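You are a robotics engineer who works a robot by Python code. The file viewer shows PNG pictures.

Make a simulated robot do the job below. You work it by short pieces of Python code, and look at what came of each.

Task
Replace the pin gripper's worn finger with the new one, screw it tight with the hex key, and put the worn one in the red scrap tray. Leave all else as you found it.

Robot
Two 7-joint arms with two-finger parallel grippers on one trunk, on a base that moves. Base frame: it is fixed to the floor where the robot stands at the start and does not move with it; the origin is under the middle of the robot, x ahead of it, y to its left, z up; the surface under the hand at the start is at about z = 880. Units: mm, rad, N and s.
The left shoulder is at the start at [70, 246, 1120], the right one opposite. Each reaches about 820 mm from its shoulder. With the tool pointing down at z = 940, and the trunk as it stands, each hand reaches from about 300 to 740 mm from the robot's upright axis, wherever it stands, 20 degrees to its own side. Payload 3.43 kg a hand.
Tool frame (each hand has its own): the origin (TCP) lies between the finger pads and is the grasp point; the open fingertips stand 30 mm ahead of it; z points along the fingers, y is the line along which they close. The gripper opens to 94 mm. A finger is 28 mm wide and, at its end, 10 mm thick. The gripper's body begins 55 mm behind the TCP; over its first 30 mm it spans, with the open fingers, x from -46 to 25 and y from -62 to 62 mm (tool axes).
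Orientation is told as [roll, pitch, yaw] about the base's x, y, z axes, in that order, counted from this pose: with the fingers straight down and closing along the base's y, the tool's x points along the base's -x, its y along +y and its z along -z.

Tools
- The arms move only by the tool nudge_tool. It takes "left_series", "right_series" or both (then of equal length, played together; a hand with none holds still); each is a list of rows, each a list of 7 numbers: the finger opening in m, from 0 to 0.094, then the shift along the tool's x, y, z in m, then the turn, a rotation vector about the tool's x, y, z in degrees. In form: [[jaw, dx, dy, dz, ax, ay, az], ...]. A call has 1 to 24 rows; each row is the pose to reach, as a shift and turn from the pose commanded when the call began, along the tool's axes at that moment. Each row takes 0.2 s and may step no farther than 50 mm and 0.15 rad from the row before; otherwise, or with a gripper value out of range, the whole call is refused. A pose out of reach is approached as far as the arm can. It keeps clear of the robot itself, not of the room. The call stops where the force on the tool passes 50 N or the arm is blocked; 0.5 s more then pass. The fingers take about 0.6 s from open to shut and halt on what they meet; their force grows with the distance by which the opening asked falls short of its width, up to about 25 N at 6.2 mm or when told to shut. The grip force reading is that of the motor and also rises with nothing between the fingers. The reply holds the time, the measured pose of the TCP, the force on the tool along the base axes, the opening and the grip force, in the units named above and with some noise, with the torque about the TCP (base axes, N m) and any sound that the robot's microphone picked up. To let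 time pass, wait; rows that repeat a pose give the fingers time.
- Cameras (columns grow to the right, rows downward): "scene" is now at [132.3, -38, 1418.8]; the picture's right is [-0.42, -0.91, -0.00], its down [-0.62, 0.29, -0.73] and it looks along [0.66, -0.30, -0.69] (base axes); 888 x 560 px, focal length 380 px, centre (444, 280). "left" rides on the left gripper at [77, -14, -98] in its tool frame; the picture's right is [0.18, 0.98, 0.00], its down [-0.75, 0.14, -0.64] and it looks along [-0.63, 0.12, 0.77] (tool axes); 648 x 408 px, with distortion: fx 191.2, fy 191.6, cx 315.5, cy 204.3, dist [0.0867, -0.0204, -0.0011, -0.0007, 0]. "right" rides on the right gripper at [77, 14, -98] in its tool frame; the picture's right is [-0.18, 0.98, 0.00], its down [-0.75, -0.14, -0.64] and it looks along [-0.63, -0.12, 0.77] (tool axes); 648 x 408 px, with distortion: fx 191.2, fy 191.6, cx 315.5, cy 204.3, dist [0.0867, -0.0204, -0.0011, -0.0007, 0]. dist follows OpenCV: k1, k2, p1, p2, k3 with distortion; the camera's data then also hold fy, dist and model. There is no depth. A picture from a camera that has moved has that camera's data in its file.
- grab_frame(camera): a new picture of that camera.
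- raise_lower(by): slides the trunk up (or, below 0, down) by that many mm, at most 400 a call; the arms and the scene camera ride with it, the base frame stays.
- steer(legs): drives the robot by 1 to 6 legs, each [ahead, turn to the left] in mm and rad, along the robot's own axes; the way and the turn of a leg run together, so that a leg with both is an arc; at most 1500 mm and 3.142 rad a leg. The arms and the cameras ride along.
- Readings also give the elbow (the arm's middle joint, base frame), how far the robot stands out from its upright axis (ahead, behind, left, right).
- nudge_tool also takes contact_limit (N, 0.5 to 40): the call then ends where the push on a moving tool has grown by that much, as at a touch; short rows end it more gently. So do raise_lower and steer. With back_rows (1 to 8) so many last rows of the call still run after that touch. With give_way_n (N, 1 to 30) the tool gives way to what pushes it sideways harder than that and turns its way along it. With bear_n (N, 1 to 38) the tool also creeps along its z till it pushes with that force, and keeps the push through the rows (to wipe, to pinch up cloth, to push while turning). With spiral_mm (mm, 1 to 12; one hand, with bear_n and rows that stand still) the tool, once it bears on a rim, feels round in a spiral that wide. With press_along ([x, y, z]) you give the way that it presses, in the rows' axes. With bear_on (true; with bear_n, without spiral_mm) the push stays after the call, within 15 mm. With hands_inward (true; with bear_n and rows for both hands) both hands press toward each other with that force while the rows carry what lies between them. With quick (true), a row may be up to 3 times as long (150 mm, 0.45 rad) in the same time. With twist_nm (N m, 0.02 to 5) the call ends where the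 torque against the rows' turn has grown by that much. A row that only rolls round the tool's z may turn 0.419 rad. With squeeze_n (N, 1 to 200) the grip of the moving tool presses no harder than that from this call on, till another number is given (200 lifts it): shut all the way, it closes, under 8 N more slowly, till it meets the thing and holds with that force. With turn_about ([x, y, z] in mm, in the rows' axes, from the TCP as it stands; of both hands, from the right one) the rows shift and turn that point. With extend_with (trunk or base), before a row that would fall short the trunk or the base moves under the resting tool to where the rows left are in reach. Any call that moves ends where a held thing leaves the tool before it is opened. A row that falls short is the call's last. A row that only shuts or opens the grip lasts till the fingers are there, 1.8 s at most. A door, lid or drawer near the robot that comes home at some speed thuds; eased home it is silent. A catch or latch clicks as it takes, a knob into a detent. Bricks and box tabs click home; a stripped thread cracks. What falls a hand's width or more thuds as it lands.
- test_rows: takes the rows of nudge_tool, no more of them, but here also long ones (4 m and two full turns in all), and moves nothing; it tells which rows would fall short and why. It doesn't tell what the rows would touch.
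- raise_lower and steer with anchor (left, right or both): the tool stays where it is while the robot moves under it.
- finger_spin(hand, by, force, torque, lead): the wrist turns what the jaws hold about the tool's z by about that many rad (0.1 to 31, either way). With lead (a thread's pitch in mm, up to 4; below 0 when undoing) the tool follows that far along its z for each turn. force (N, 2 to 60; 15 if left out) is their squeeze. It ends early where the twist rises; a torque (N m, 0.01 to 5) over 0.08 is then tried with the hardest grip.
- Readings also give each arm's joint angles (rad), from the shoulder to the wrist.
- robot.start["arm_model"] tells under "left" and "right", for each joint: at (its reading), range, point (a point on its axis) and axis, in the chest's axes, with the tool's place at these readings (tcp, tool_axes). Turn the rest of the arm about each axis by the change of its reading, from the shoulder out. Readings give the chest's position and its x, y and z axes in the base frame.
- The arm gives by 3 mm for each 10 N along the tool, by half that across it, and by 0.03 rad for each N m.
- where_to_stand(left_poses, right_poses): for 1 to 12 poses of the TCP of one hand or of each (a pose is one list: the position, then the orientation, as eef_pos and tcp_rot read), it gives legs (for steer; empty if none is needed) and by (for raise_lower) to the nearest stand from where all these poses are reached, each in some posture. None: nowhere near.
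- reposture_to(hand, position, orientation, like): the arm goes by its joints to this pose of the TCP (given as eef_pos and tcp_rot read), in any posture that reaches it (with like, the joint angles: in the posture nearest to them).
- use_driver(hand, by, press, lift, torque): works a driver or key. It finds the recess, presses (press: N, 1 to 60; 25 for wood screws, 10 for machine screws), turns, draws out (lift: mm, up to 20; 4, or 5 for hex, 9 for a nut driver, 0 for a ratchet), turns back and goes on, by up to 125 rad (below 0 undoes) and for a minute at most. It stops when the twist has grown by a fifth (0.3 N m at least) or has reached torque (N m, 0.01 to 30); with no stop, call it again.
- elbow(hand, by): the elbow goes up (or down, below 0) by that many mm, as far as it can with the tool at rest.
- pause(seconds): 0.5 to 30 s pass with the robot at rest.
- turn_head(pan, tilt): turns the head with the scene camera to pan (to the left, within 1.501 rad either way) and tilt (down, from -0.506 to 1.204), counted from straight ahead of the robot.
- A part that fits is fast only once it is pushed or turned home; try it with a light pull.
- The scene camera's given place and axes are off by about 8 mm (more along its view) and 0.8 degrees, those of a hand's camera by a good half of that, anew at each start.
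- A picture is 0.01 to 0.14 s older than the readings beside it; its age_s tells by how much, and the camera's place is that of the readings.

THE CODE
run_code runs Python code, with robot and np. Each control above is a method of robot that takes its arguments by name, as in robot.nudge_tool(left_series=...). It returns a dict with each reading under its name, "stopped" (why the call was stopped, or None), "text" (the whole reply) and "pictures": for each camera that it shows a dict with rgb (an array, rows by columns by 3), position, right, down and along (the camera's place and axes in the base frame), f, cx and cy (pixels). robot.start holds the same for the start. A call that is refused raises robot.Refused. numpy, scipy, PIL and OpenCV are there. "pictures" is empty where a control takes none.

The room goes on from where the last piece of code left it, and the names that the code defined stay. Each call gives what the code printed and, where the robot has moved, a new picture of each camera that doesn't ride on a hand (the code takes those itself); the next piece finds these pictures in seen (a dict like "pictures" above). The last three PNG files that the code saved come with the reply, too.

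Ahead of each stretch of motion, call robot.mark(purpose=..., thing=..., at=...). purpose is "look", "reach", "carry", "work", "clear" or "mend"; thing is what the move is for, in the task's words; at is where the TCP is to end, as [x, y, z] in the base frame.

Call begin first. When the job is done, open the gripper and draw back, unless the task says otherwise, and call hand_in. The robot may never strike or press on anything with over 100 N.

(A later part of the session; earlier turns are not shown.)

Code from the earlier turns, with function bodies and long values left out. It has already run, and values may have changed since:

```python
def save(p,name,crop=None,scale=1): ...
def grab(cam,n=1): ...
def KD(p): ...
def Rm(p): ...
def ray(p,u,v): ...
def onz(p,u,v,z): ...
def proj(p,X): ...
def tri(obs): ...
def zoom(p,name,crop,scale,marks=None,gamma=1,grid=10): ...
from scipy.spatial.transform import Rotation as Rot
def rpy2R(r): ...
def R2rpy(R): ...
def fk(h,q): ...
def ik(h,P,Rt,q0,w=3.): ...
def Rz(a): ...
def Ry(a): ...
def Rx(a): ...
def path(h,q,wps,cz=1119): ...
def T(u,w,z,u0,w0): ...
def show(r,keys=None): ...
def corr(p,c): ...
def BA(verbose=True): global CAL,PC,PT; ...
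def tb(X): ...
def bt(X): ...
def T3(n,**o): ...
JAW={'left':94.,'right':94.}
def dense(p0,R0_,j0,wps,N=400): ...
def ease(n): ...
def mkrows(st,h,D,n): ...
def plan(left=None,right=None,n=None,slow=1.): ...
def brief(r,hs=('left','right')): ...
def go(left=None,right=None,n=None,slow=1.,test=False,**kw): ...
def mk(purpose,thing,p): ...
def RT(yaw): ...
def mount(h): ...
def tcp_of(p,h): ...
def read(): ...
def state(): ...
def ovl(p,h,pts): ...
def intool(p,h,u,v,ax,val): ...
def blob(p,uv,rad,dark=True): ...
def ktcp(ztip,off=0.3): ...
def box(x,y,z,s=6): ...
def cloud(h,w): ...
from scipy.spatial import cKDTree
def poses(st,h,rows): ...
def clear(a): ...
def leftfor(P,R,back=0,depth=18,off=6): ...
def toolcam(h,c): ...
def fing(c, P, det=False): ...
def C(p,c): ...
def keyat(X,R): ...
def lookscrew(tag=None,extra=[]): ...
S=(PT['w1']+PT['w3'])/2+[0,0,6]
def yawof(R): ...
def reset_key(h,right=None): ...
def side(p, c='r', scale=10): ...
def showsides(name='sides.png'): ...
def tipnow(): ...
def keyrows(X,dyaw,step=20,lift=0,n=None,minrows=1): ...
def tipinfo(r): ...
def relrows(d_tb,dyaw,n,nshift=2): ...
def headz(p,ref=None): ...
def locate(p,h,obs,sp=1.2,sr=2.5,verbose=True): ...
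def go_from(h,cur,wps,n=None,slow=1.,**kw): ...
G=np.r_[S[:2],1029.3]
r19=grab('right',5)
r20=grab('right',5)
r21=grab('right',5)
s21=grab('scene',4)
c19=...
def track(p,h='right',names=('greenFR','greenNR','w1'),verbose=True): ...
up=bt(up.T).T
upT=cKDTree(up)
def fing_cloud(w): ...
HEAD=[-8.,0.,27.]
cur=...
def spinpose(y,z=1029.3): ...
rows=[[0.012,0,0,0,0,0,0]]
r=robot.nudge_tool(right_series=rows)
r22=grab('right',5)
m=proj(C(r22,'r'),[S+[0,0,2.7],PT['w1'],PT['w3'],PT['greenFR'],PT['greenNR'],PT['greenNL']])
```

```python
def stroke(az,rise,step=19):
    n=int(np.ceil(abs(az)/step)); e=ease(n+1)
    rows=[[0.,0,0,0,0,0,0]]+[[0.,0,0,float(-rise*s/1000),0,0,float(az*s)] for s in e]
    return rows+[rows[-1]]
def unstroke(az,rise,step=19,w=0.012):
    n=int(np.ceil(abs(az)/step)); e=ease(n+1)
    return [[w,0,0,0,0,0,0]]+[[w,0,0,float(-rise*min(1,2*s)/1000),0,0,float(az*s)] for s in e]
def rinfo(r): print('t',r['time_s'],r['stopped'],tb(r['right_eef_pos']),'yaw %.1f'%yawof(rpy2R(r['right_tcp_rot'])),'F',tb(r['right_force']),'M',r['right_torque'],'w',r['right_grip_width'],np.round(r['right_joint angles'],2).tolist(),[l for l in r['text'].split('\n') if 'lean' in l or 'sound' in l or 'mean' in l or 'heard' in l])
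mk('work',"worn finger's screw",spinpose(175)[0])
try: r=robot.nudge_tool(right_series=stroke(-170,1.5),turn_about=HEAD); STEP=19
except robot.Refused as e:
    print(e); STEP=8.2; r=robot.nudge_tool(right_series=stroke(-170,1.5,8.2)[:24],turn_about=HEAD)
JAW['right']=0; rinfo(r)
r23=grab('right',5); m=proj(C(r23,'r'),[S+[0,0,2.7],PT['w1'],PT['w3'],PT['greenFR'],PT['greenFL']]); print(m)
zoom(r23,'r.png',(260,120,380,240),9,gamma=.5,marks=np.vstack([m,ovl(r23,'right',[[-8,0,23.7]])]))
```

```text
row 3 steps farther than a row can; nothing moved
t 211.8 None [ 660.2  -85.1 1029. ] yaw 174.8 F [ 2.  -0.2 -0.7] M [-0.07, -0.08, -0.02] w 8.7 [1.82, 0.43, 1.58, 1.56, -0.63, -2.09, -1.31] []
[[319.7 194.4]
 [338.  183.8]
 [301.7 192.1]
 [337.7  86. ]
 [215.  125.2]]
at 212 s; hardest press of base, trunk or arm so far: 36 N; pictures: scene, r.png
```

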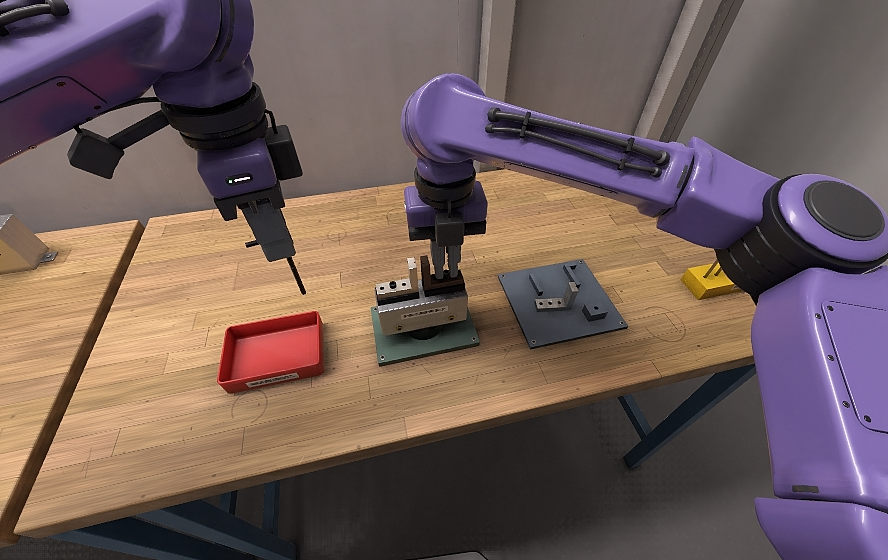

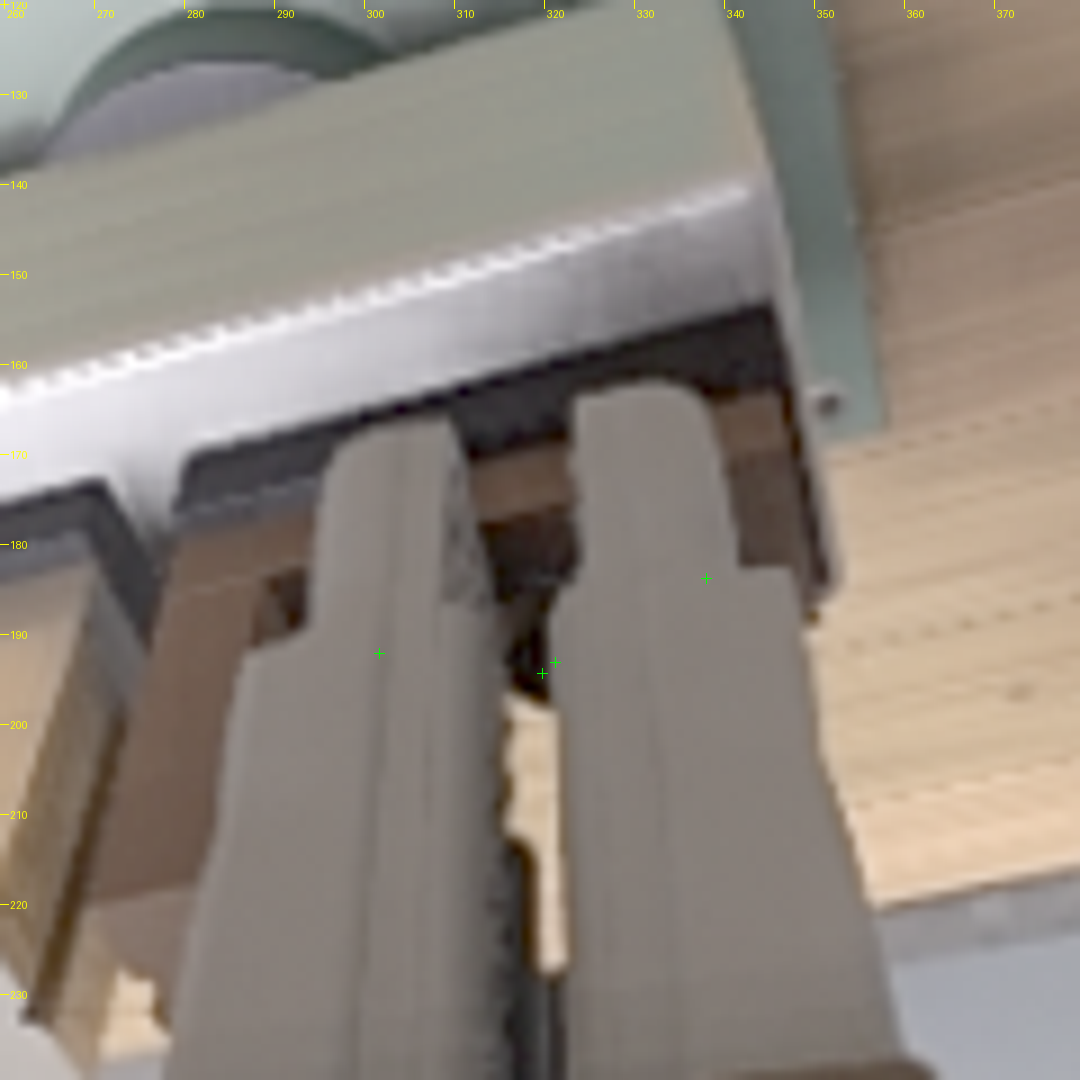

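```python
def pull():
    r=robot.nudge_tool(right_series=[[0.0,0,0,-z/1000,0,0,0] for z in (1,2.5,5,9,14,19,22)],contact_limit=4); rinfo(r); return r
def stroke(az,rise):
    e=ease(22); return [[0.,0,0,0,0,0,0]]+[[0.,0,0,float(-rise*s/1000),0,0,float(az*s)] for s in e]
def unstroke(az,rise,d=(0,0),w=0.012):
    e=ease(22); return [[w,0,0,0,0,0,0]]+[[w,d[0]*min(1,3*s)/1000,d[1]*min(1,3*s)/1000,float(-rise*min(1,3*s)/1000),0,0,float(az*s)] for s in e]
nst=1
r=pull()
if r['stopped']:
    r=robot.nudge_tool(right_series=unstroke(170,-1.0),turn_about=HEAD); rinfo(r)
    r24=grab('right',5); zoom(r24,'r.png',(280,150,360,230),10,gamma=.5,marks=ovl(r24,'right',[[-8,0,23.7]]))
else:
    r24=grab('right',5); zoom(r24,'r.png',(280,130,360,210),10,gamma=.5)
s24=grab('scene',4); zoom(s24,'s.png',(400,225,490,305),10,gamma=.6)
```

```text
t 213.0 stopped in row 4 (right hand): the force on the tool changed by as much as was asked; the commanded pose now lies on the row's line, as far along as the tool got [ 660.3  -85.1 1029. ] yaw 174.7 F [-0.2 -0.7 -0.1] M [-0.03, -0.08, -0.02] w 8.7 [1.83, 0.43, 1.58, 1.56, -0.62, -2.09, -1.31] []
t 218.1 None [ 641.3  -84.4 1029.3] yaw 5.0 F [-0.   0.9  0.3] M [0.01, 0.01, -0.02] w 11.8 [2.4, 0.27, 0.9, 1.64, -0.32, -1.49, 1.17] []
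at 218 s; hardest press of base, trunk or arm so far: 36 N; pictures: scene, r.png, s.png
```

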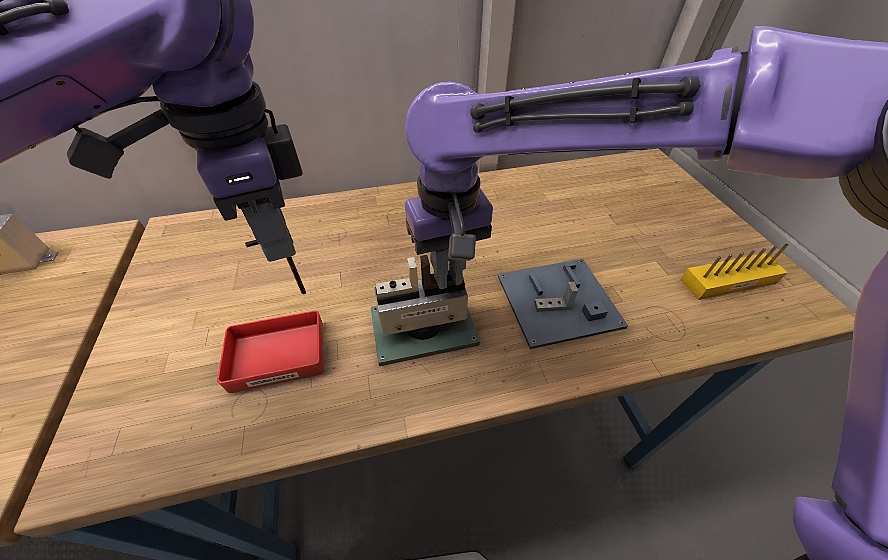

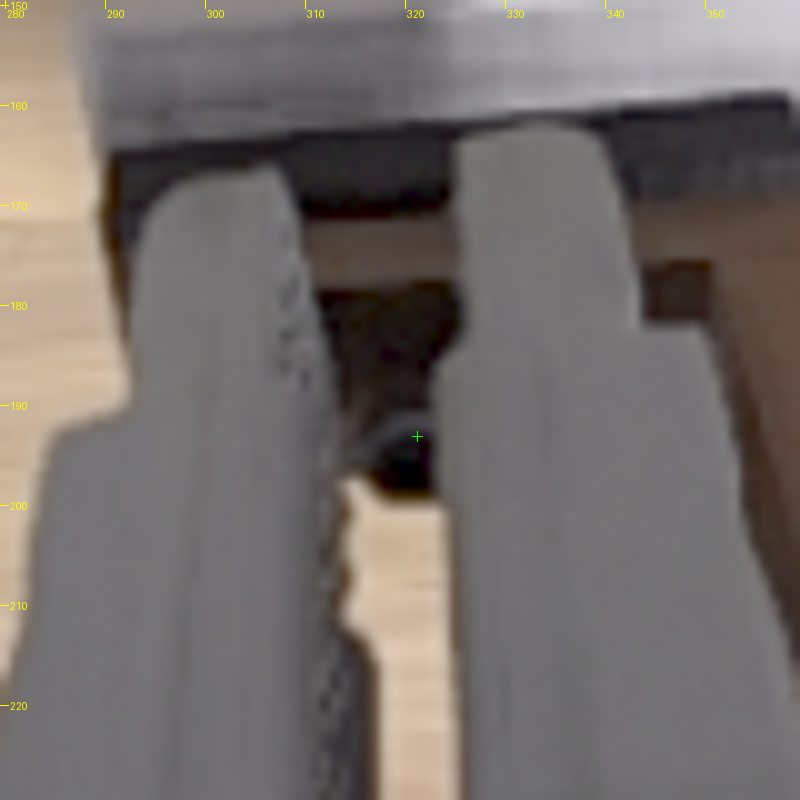

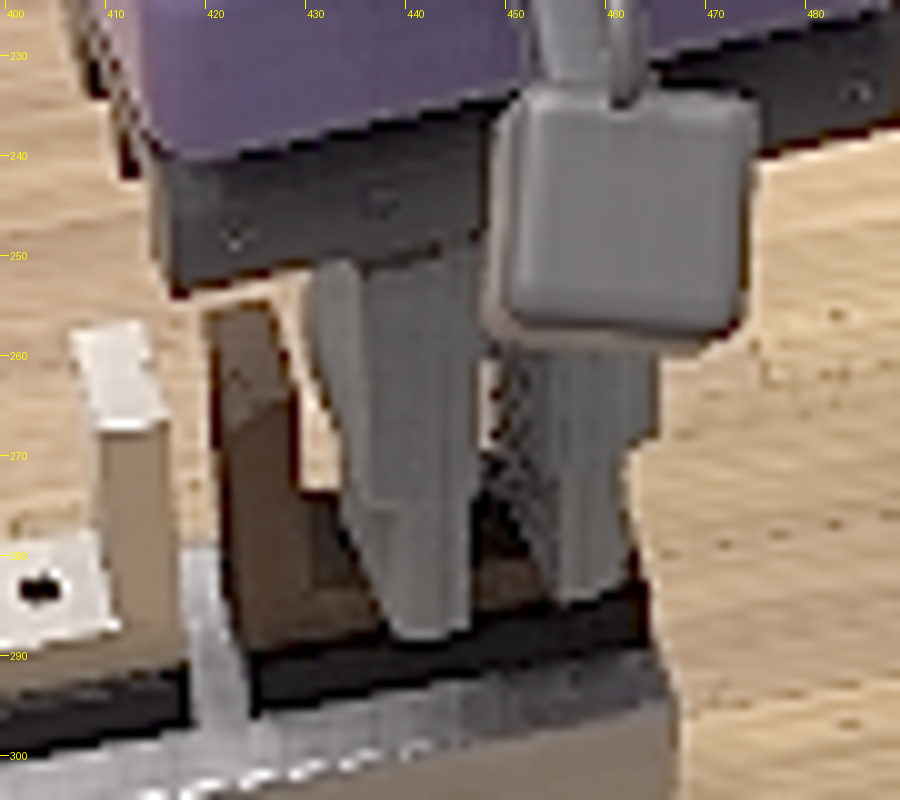

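```python
def headedge(p):
    g=p['rgb'].astype(float).mean(2)[:,319:322].mean(1); vs=np.arange(192,208); x=g[vs]
    th=(x.min()+x[-4:].mean())/2; k=np.where(x>th)[0]; k=k[k>np.argmin(x)][0]
    return vs[k-1]+(th-x[k-1])/(x[k]-x[k-1])
print(headedge(r22),headedge(r24))
E0=headedge(r22)-0.3
free=False
for k in range(4):
    dx=float(np.clip(-(headedge(grab('right',3))-E0)*0.7,-1.2,1.2))
    rows=stroke(-170,0.4)
    for x in rows: x[1]=dx/1000
    mk('work',"worn finger's screw",spinpose(175)[0])
    r=robot.nudge_tool(right_series=rows,turn_about=HEAD); nst+=1; print('stroke',nst,'dx %.1f'%dx); rinfo(r)
    if r['stopped'] or not 7<r['right_grip_width']<10 or np.linalg.norm(r['right_force'])>10: break
    r=pull()
    if not r['stopped']: free=True; break
    r=robot.nudge_tool(right_series=unstroke(170,0),turn_about=HEAD); rinfo(r)
    if r['stopped']: break
print('free',free)
r25=grab('right',5); zoom(r25,'r.png',(280,140,360,220),10,gamma=.5,marks=ovl(r25,'right',[[-8,0,23.7]]))
s25=grab('scene',4); zoom(s25,'s.png',(400,225,490,305),10,gamma=.6)
```

```text
198.5670152091255 200.11746143057505
stroke 2 dx -1.2
t 223.0 None [ 660.3  -85.  1029. ] yaw 174.8 F [-0.4  0.9  0. ] M [-0.01, 0.01, 0.0] w 9.0 [1.83, 0.42, 1.58, 1.55, -0.63, -2.08, -1.32] []
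t 224.9 None [ 659.   -84.3 1051.3] yaw 174.7 F [-0.4  0.1 -0.3] M [0.03, 0.01, 0.0] w 9.0 [1.88, 0.41, 1.57, 1.52, -0.56, -2.12, -1.31] []
free True
at 225 s; hardest press of base, trunk or arm so far: 36 N; pictures: scene, r.png, s.png
```

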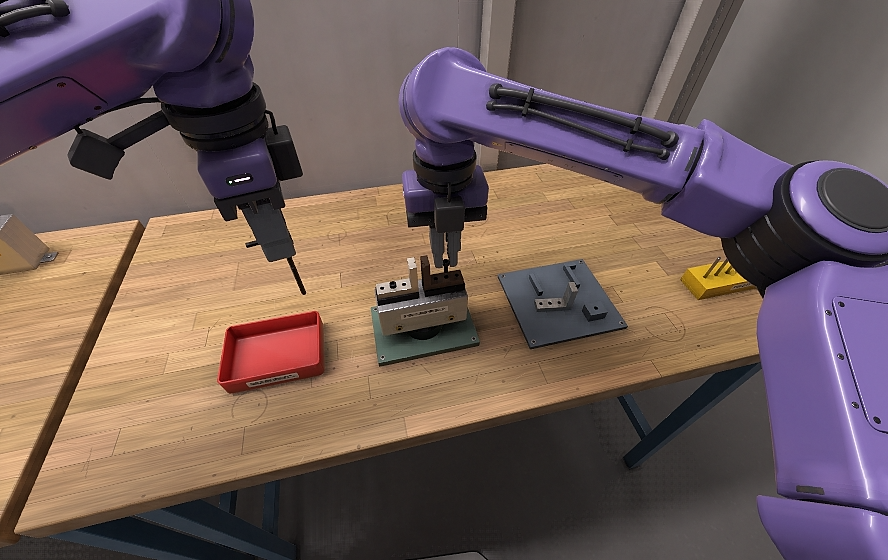

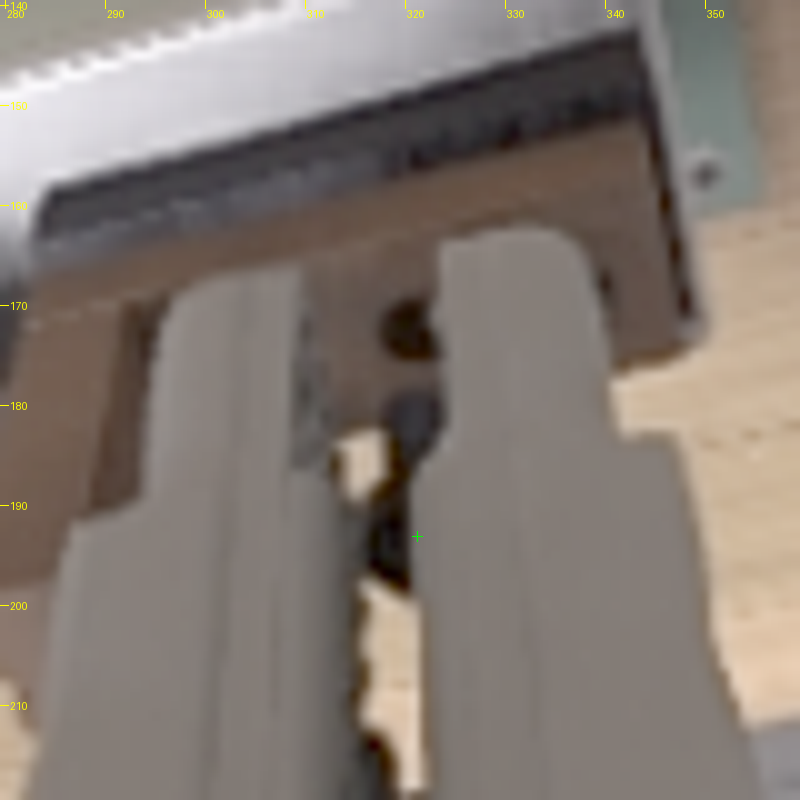

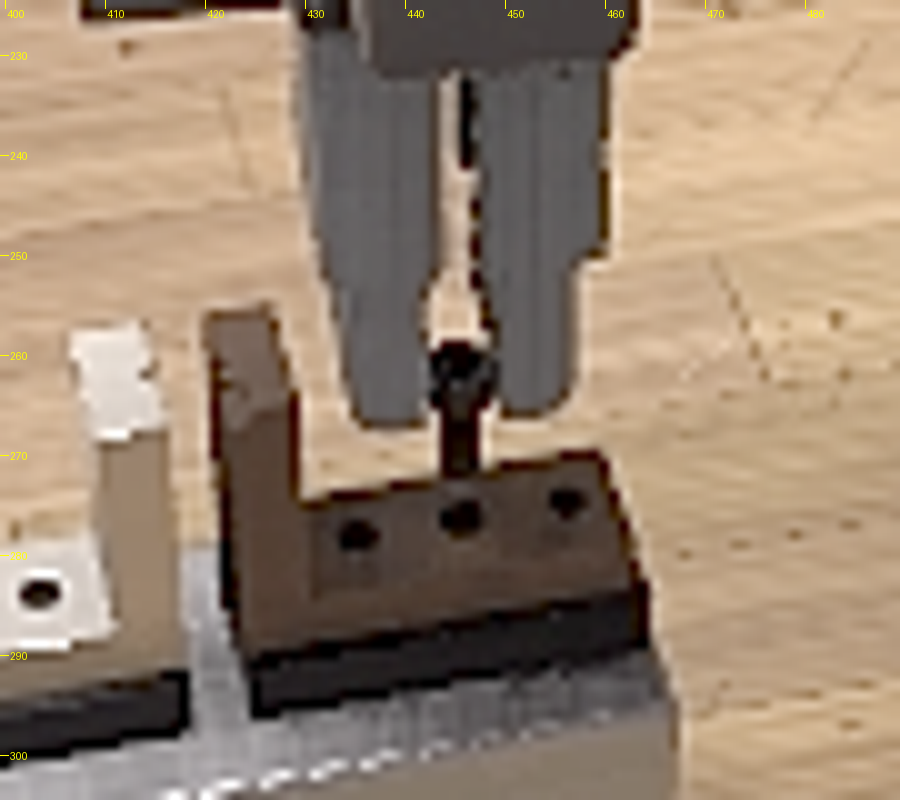

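```python
print(intool(r25,'right',321,181.2,0,-8.3),intool(r25,'right',321,181.2,0,-7.5))
X,e=tri([(C(r25,'r'),321,181.2),(C(s25,'s'),445.5,271)]); P,R=tcp_of(r25,'right'); print(R.T@(X-P),tb(X),e)
X,e=tri([(C(r25,'r'),320.8,172.3),(C(s25,'s'),445.6,276.3)]); print('hole',tb(X),e)
N=[bt([641,-246.8,898.8]),bt([638.4,-262,898.8]),bt([635.8,-277.3,898.8])]
zoom(s25,'s.png',(515,270,605,335),12,gamma=.6,marks=proj(C(s25,'s'),N))
STIP=np.array([-8.,0,42.5])
Rn=RT(170.3); hov=N[1]+[0,0,27]-Rn@STIP
st=read()
wp=[(st['right']['p']+bt([0,-45,6]),RT(174),0),(hov+bt([0,25,50]),Rn,0),(hov,Rn,0)]
a=plan(right=wp,slow=1.2); print(len(a['right_series']),robot.test_rows(**a)['text'])
for p_,R_,w_ in poses(st,'right',a['right_series']): print(tb(p_+R_@STIP))
```

```text
[-8.3  0.2 41.2] [-7.5  0.3 40. ]
[-9.5 -0.  43. ] [ 649.8  -84.5 1009. ] [np.float64(0.02596216940571219), np.float64(0.025962169405698385)]
hole [651.1 -85.  996.4] [np.float64(0.026380097535157153), np.float64(0.026380097534979257)]
7 every row is in reach
[ 651.4 -105.2 1013.7]
[ 651.1 -143.2 1014.6]
[ 646.5 -180.  1006.3]
[ 640.7 -214.5  991.3]
[ 638.4 -244.   967.8]
[ 638.4 -257.4  940.4]
[ 638.4 -262.   925.8]
at 225 s; hardest press of base, trunk or arm so far: 36 N; pictures: scene, s.png
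```

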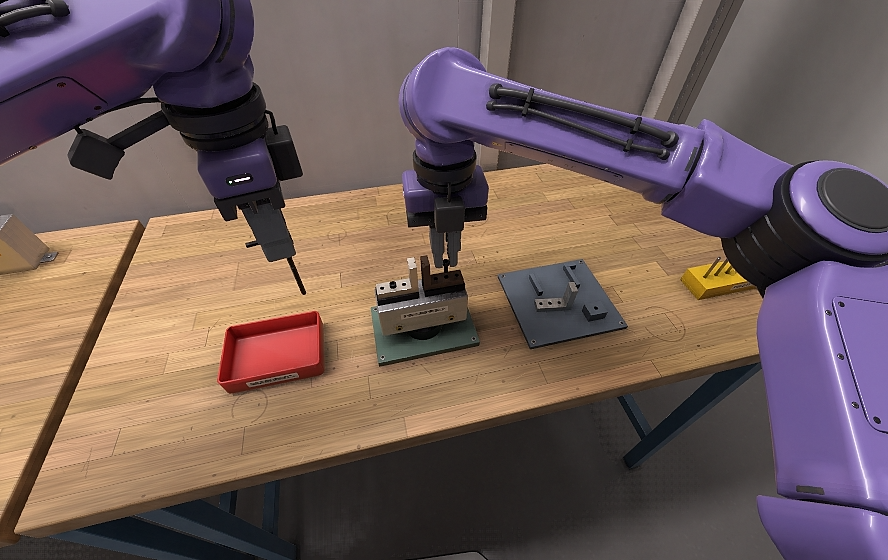

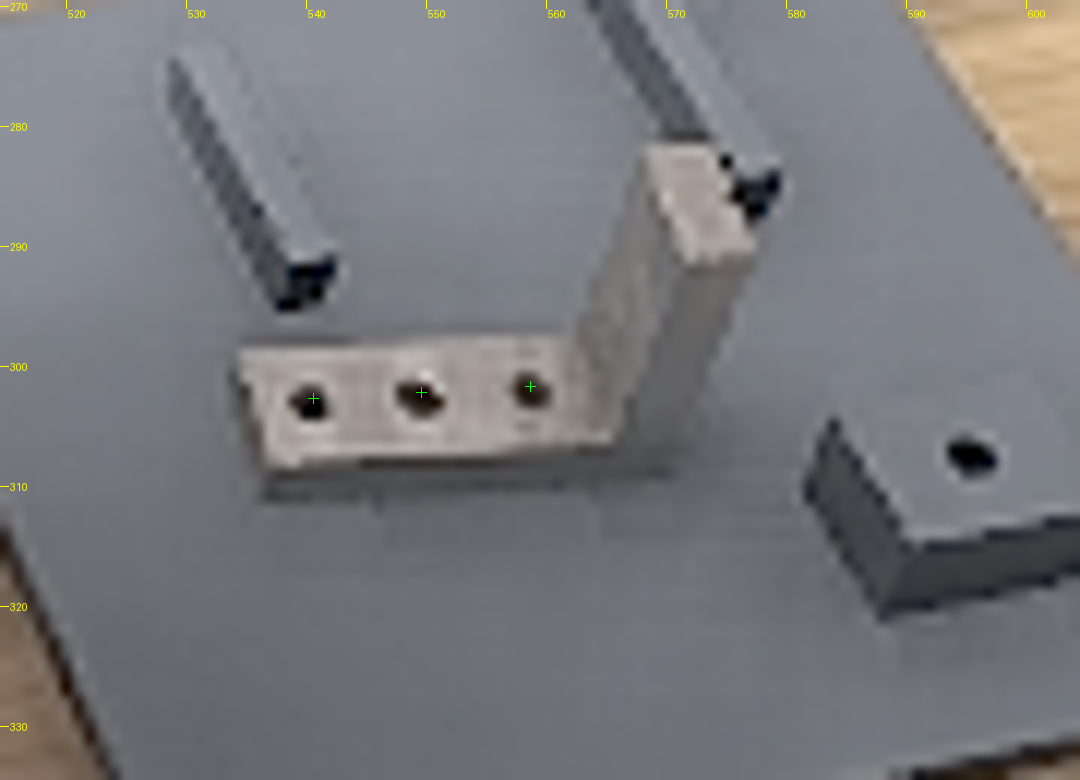

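```python
STIP=np.array([-9.1,0,42.5]); hov=N[1]+[0,0,27]-Rn@STIP
wp=[(st['right']['p']+bt([0,-45,6]),RT(174),0),(hov+bt([0,25,50]),Rn,0),(hov,Rn,0)]
mk('carry',"finger's screw",hov); r=go(right=wp,slow=1.3); st=state()
r26=grab('right',5); s26=grab('scene',4)
ns=['plateNL','plateNR','plateFL','plateFR','block']
m=proj(C(r26,'r'),N+[PT[n] for n in ns]); print(m)
zoom(r26,'r.png',(270,130,370,220),11,gamma=.6,marks=m); save(r26,'r2.png',None,2)
zoom(s26,'s.png',(515,255,605,335),11,gamma=.6,marks=proj(C(s26,'s'),N+[st['right']['p']+st['right']['R']@STIP]))
```

```text
t 226.9 stopped: None
  right tb [ 646.1 -264.1  967.2] rot [ -0.1   0.2 170.4] F [-0.6, 0.7, -0.4] M [0.02, -0.02, -0.01] w 9.0 g 24.9 q [1.66, 0.93, 1.6, 1.77, -0.81, -2.04, -1.56]
  > right joints allow a turn about the tool's z of: [5.934, -1.92]
  > hardest press of base, trunk or arm so far: 36 N
  > stops so far: 1
left tb [618.82, 105.05, 1148.28] rot [0.36, 0.16, -79.94]
right tb [646.76, -264.37, 966.92] rot [-0.16, 0.17, 170.46]
[[304.  169. ]
 [319.5 166.5]
 [335.4 163.9]
 [295.8 215.3]
 [429.  179.5]
 [219.3  88.9]
 [437.5 -21.1]
 [394.3 178.1]]
at 227 s; hardest press of base, trunk or arm so far: 36 N; pictures: scene, r.png, r2.png, s.png
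```

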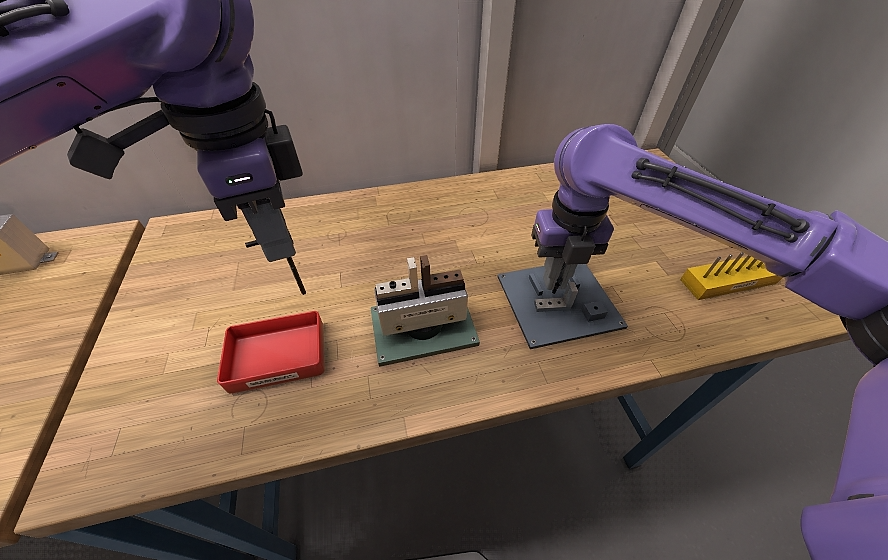

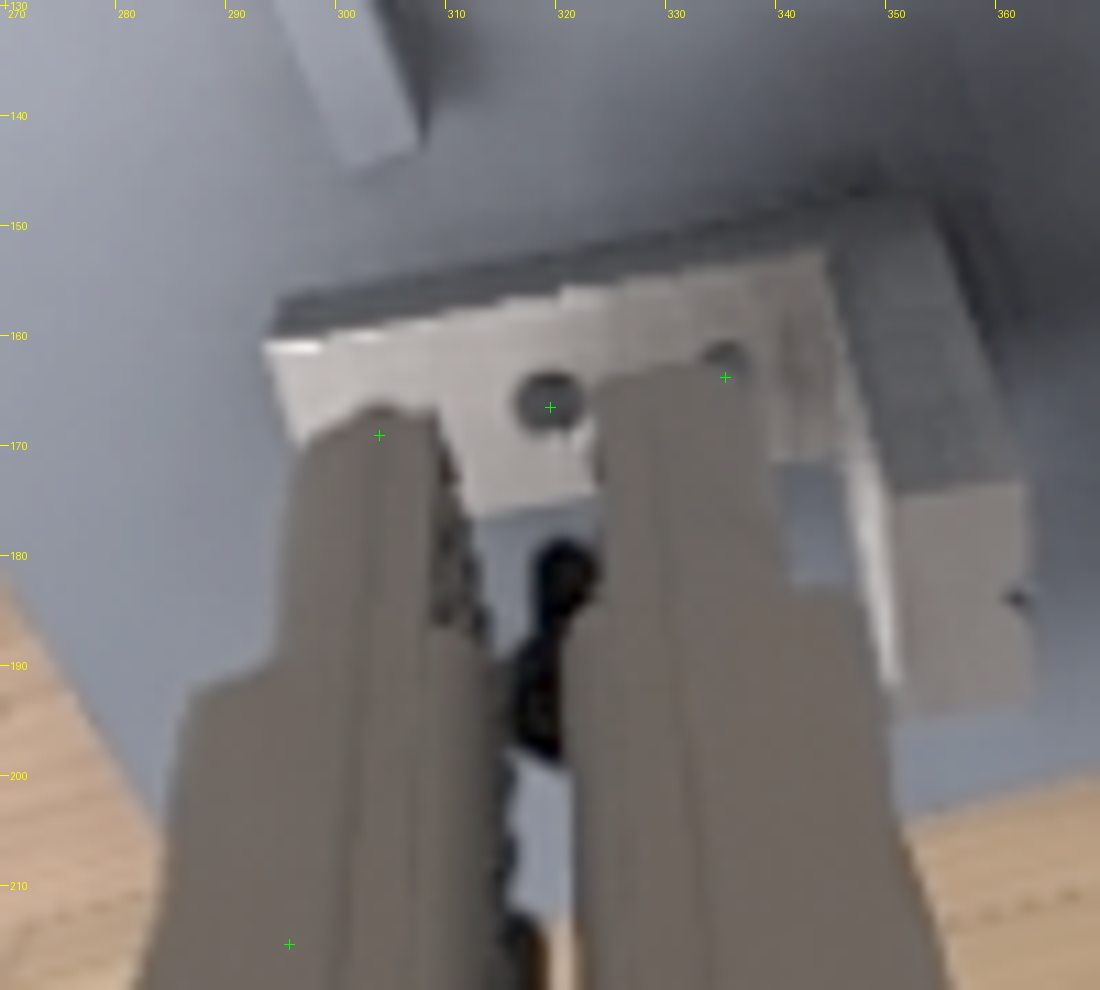

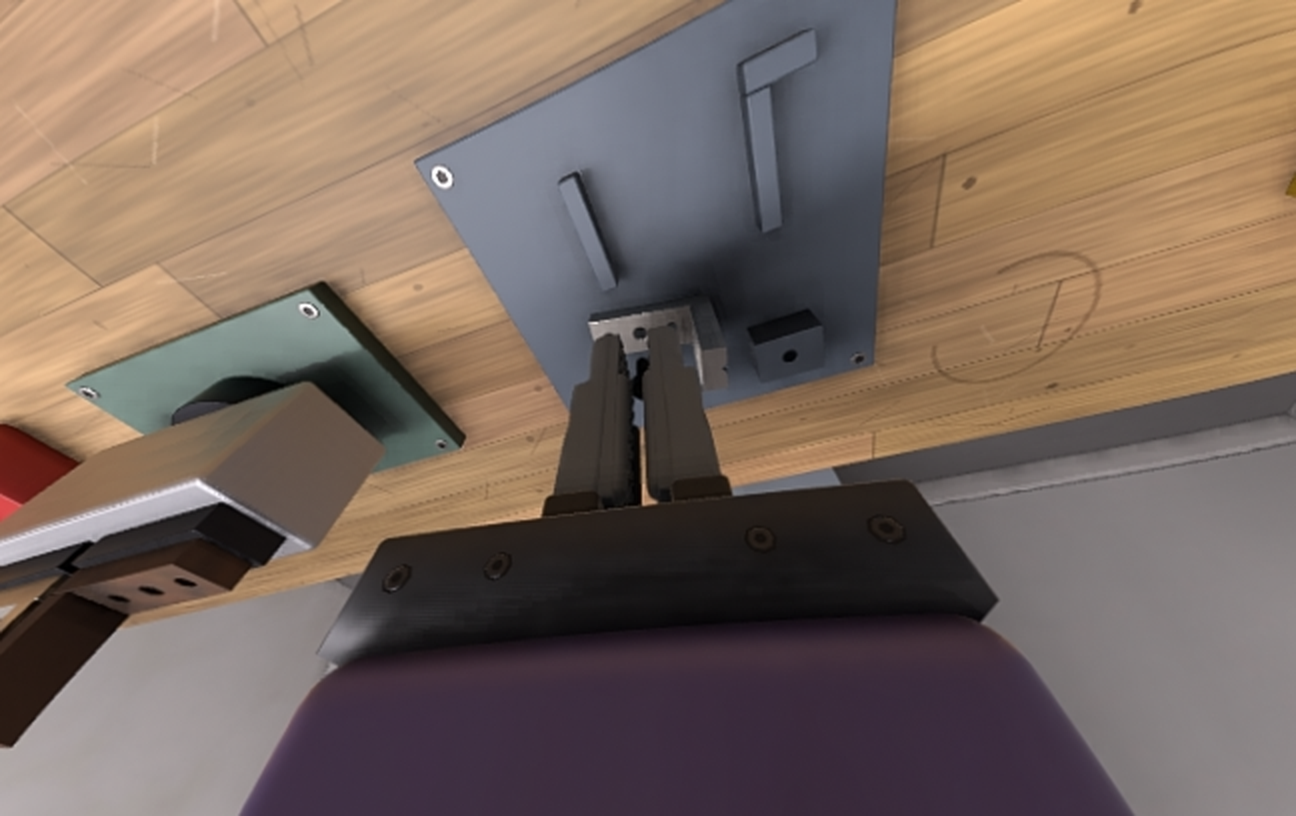

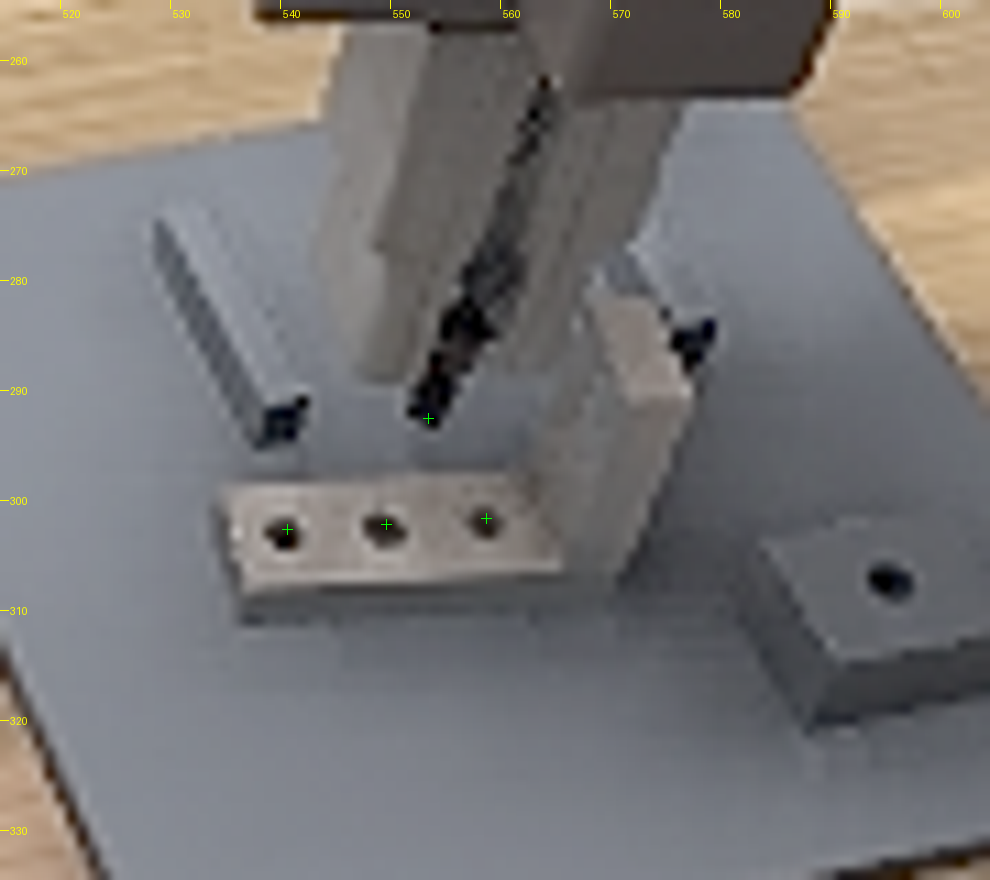

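```python
def auto(p,h,names,rad=2.8,shift=(0,0)):
    q=C(p,h[0]); return [(n,blob(p,proj(q,PT[n])[0]+shift,rad)) for n in names]
obs=[('plateFL',blob(r26,(221,88.5),3.8)),('plateNR',blob(r26,(428.8,179),2.2)),('block',blob(r26,(395,177.8),4.5)),('greenFR',blob(r26,(154.4,155.2),3.2))]; print(obs)
cur=locate(r26,'right',obs)
H=onz(cur['cam'],319.6,166.5,898.6); print('hole',tb(H), 'tip',tb(cur['p']+cur['R']@STIP), proj(cur['cam'],cur['p']+cur['R']@STIP))
tg=H+[0,0,3.5]-Rn@STIP
mk('carry',"finger's screw",tg)
r=go_from('right',cur,[(tg+[0,0,10],Rn,0),(tg,Rn,0)],n=4)
r27=grab('right',6); s27=grab('scene',4)
zoom(r27,'r.png',(295,155,345,205),18,gamma=.7,grid=5)
zoom(s27,'s.png',(530,275,580,320),18,gamma=.6,grid=5)
print(proj(C(r27,'r'),[PT[n] for n in ('plateFL','plateNR','block','greenFR')]))
```

```text
[('plateFL', (np.float64(220.51), np.float64(88.19))), ('plateNR', (np.float64(429.39), np.float64(179.08))), ('block', (np.float64(394.48), np.float64(177.64))), ('greenFR', (np.float64(153.61), np.float64(155.38)))]
locate [646.78, -263.88, 967.86] [-0.28, 0.17, 170.48] res [0.06, 0.2, -0.08, -0.07, 0.17, -0.09, -0.18, -0.06]
hole [ 637.8 -261.3  898.6] tip [ 638.  -262.2  925.3] [[320.9 181.2]]
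t 228.1 stopped: None
  right tb [ 648.2 -260.   944.4] rot [  0.5   0.1 170.4] F [-1.5, -1.0, -0.8] M [0.01, -0.02, -0.03] w 9.0 g 25.4 q [1.63, 0.92, 1.58, 1.78, -0.88, -1.99, -1.58]
  > right joints allow a turn about the tool's z of: [5.934, -1.92]
  > hardest press of base, trunk or arm so far: 36 N
  > stops so far: 1
[[206.7  97.5]
 [438.8 192.3]
 [402.1 192.6]
 [133.2 170.6]]
at 228 s; hardest press of base, trunk or arm so far: 36 N; pictures: scene, r.png, s.png
```

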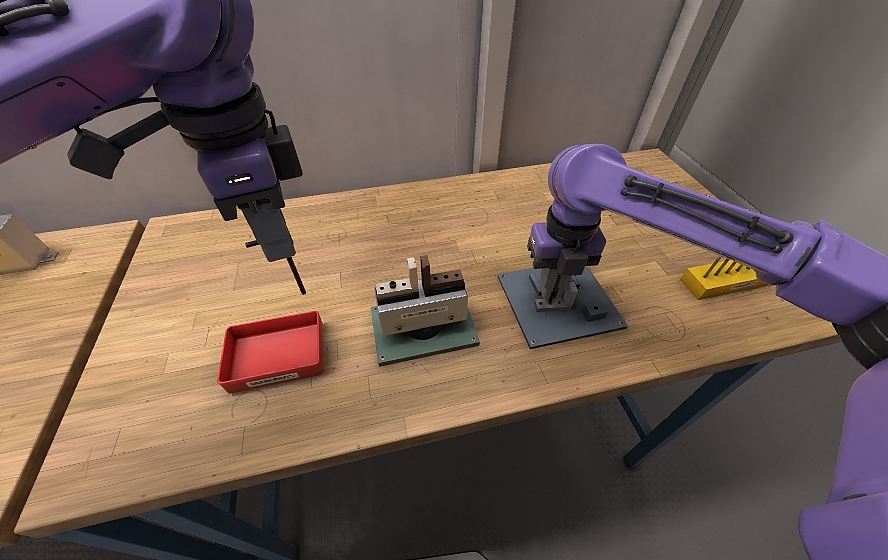

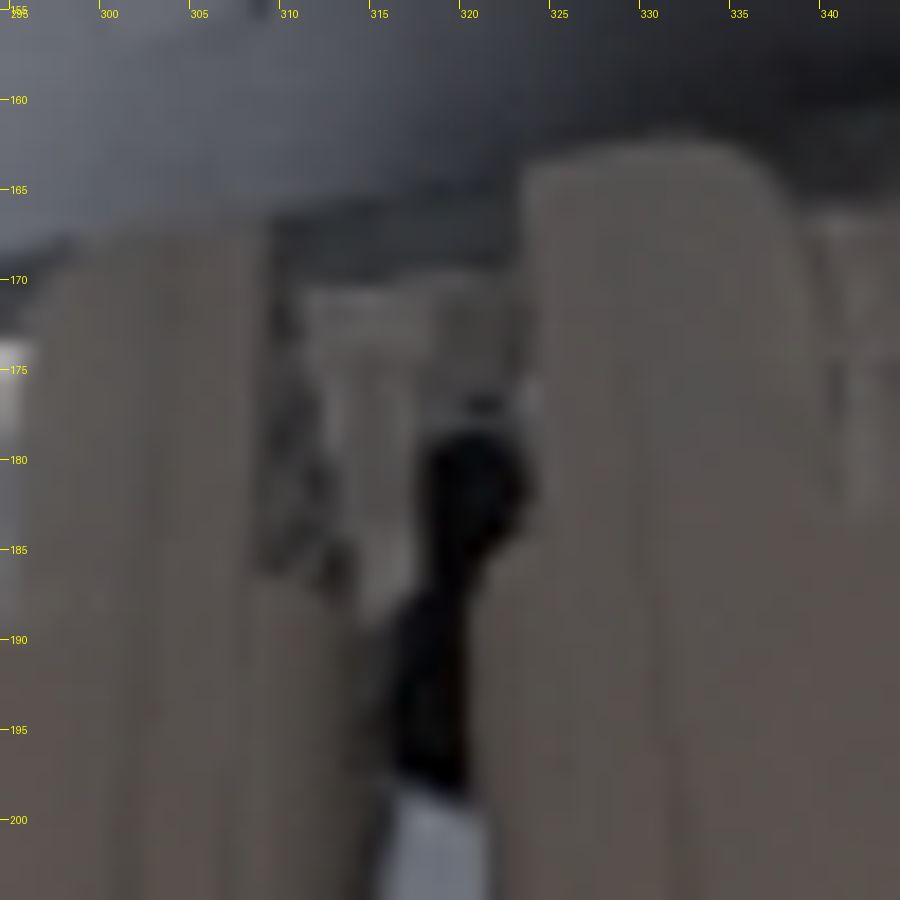

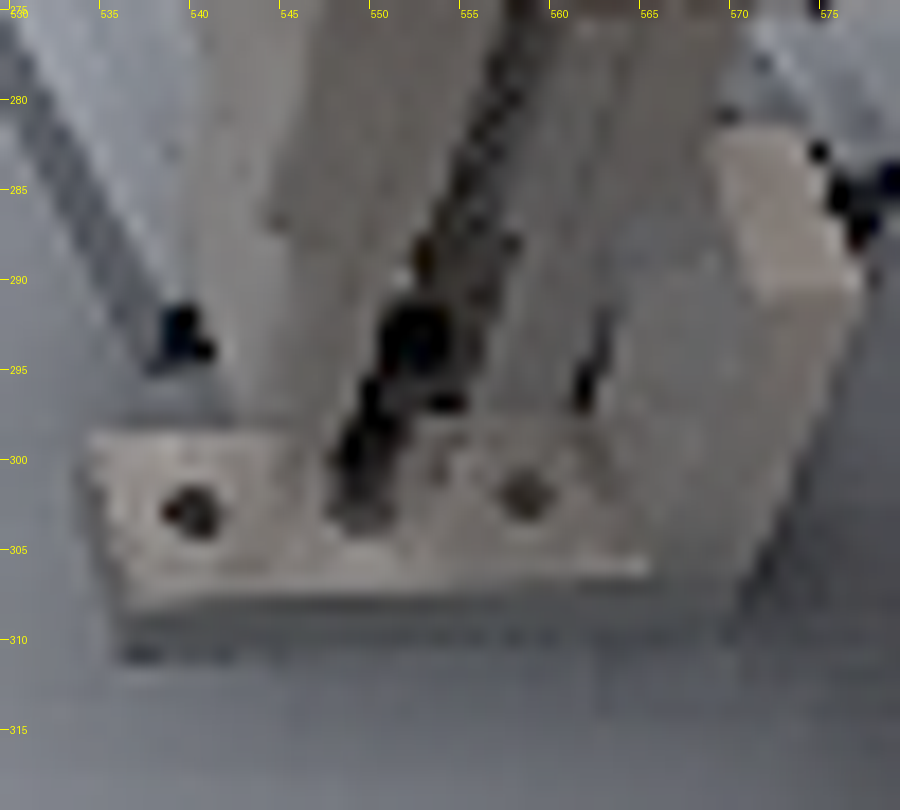

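```python
obs=auto(r27,'right',['plateFL'],4)+auto(r27,'right',['plateNR'],2.3)+auto(r27,'right',['block'],5)+auto(r27,'right',['greenFR'],3.4); print(obs)
cur=locate(r27,'right',obs); t=cur['p']+cur['R']@STIP; print('tip-hole',tb(t-H),proj(cur['cam'],H))
d=cur['R'].T@(H-t); print(d)
d=np.clip(d,-1.2,1.2)
mk('carry',"finger's screw",H-[0,0,9]-Rn@STIP)
dz=(t-H)[2]
rows=[[0.,d[0]/1000,d[1]/1000,z/1000,0,0,0] for z in (0.5,dz-0.5,dz+1,dz+3,dz+6,dz+9)]
r=robot.nudge_tool(right_series=rows,contact_limit=3); rinfo(r)
r28=grab('right',6); s28=grab('scene',4)
c=locate(r28,'right',auto(r28,'right',['plateFL'],4)+auto(r28,'right',['plateNR'],2.3)+auto(r28,'right',['block'],5)+auto(r28,'right',['greenFR'],3.4)); print('tip-hole',tb(c['p']+c['R']@STIP-H))
zoom(r28,'r.png',(280,150,360,220),12,gamma=.6,grid=5)
zoom(s28,'s.png',(530,275,580,320),18,gamma=.6,grid=5)
```

```text
[('plateFL', (np.float64(209.2), np.float64(95.44))), ('plateNR', (np.float64(441.44), np.float64(191.95))), ('block', (np.float64(404.58), np.float64(192.04))), ('greenFR', (np.float64(135.45), np.float64(168.88)))]
locate [647.57, -262.24, 944.11] [0.22, 0.06, 170.49] res [0.06, 0.14, -0.07, -0.11, 0.05, -0.13, -0.14, 0.08]
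tip-hole [0.8 0.4 3. ] [[321.5 179.9]]
[-0.7  0.5  3. ]
t 229.7 None [ 647.5 -262.3  931.7] yaw 170.4 F [0.2 0.6 1.1] M [0.0, 0.0, -0.02] w 9.0 [1.61, 0.92, 1.58, 1.78, -0.91, -1.96, -1.59] []
locate [647.07, -262.26, 932.89] [0.24, 0.22, 170.45] res [0.05, 0.1, 0.15, -0.18, -0.06, -0.02, -0.14, 0.12]
tip-hole [ 0.4  0.3 -8.2]
at 230 s; hardest press of base, trunk or arm so far: 36 N; pictures: scene, r.png, s.png
```

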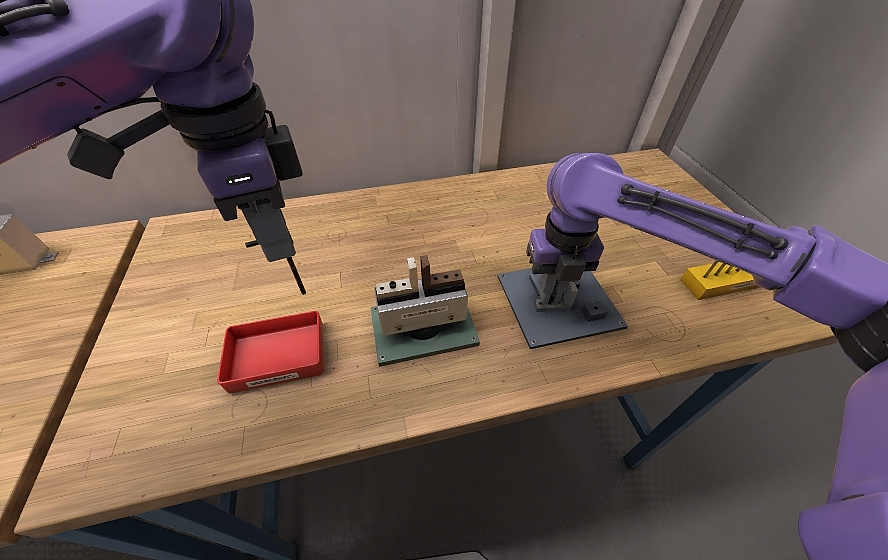

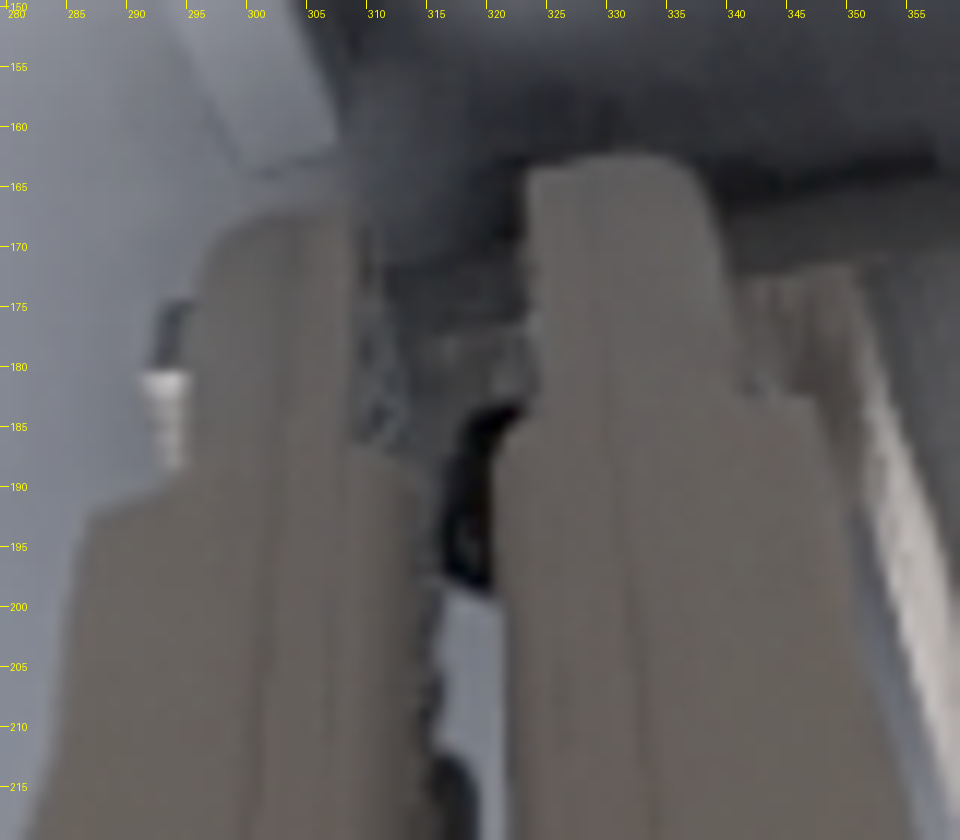

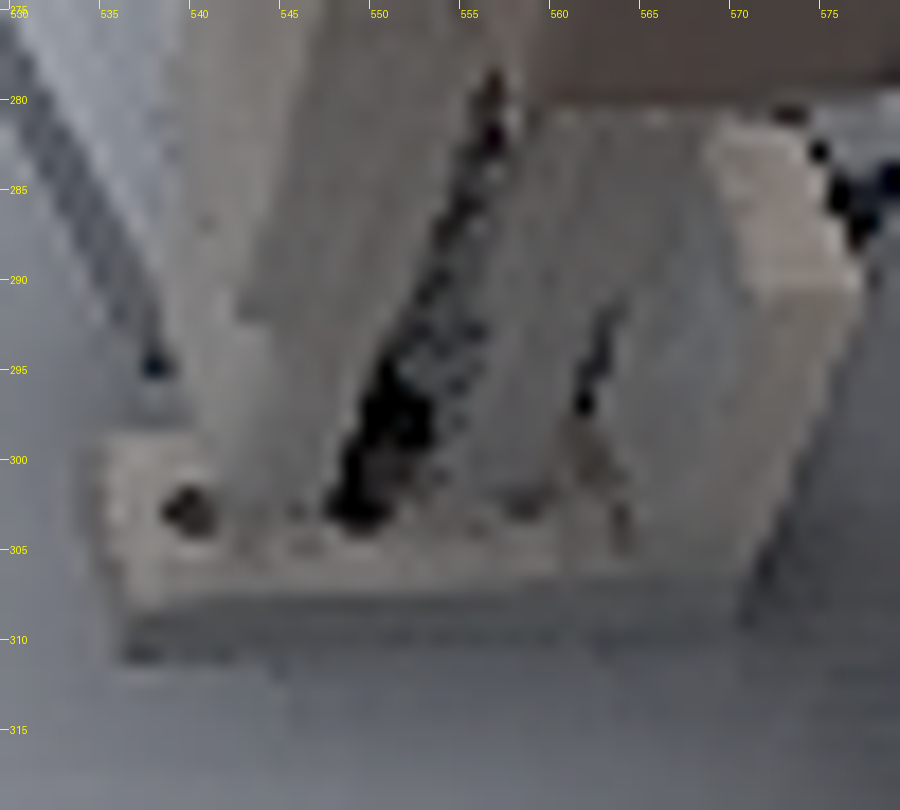

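```python
mk('clear',"finger's screw",c['p']+[0,0,25])
r=robot.nudge_tool(right_series=[[0.0125,0,0,0.0012,0,0,0],[0.0125,0,0,0.0,0,0,0],[0.0125,0,0,-0.012,0,0,0],[0.0125,0,0,-0.04,0,0,0]]); JAW['right']=12.5; rinfo(r)
r29=grab('right',5); zoom(r29,'r0.png',(270,120,370,210),10,gamma=.6)
st=read(); GW=bt([650.4,-76.5,1018.6]); hovW=GW+[0,0,27]
wpR=[(st['right']['p']+bt([0,25,60]),RT(155),22),(bt([648,-130,1062]),RT(105),32),(hovW,RT(90),32)]
PARK2=(bt([560,300,1150]),RT(-80))
wpL=[(PARK2[0],PARK2[1],0)]
a=plan(left=wpL,right=wpR); t=robot.test_rows(**a)['text']; cl=clear(a); print(len(a['left_series']),t,cl)
if 'every row' in t:
    mk('reach','worn finger',hovW); r=go(left=wpL,right=wpR)
    r30=grab('right',5); m=proj(C(r30,'r'),[PT[n] for n in ('w1','w3','greenFR','greenNR')]); print(m)
    zoom(r30,'r.png',(260,110,380,230),9,gamma=.5,marks=m)
```

```text
t 231.0 None [ 645.9 -261.9  971.3] yaw 170.4 F [-0.1  0.8 -0.2] M [0.0, 0.0, -0.02] w 12.9 [1.71, 0.92, 1.57, 1.77, -0.78, -2.05, -1.54] []
11 every row is in reach [261, 267, 273, 279, 285, 292, 299, 304, 307, 294, 287]
t 233.8 stopped: None
  left tb [ 561.6  299.2 1149.4] rot [  0.    0.2 -80.1] F [-0.4, -0.4, 0.0] M [0.01, 0.03, 0.01] w 4.4 g 24.9 q [2.52, 1.31, 1.29, 2.04, 0.14, -2.73, 0.72]
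  right tb [ 650.7  -74.7 1048.5] rot [ 0.5 -0.1 90. ] F [0.5, 0.5, 0.0] M [0.03, 0.01, -0.03] w 31.6 g 0.1 q [2.14, 0.37, 1.26, 1.55, -0.46, -1.83, -0.03]
  > left joints allow a turn about the tool's z of: [3.84, -2.443]
  > right joints allow a turn about the tool's z of: [3.84, -3.665]
  > hardest press of base, trunk or arm so far: 36 N
  > stops so far: 1
[[314.9 138.8]
 [321.1 172.9]
 [270.9  95.4]
 [353.2  76.9]]
at 234 s; hardest press of base, trunk or arm so far: 36 N; pictures: scene, r0.png, r.png
```

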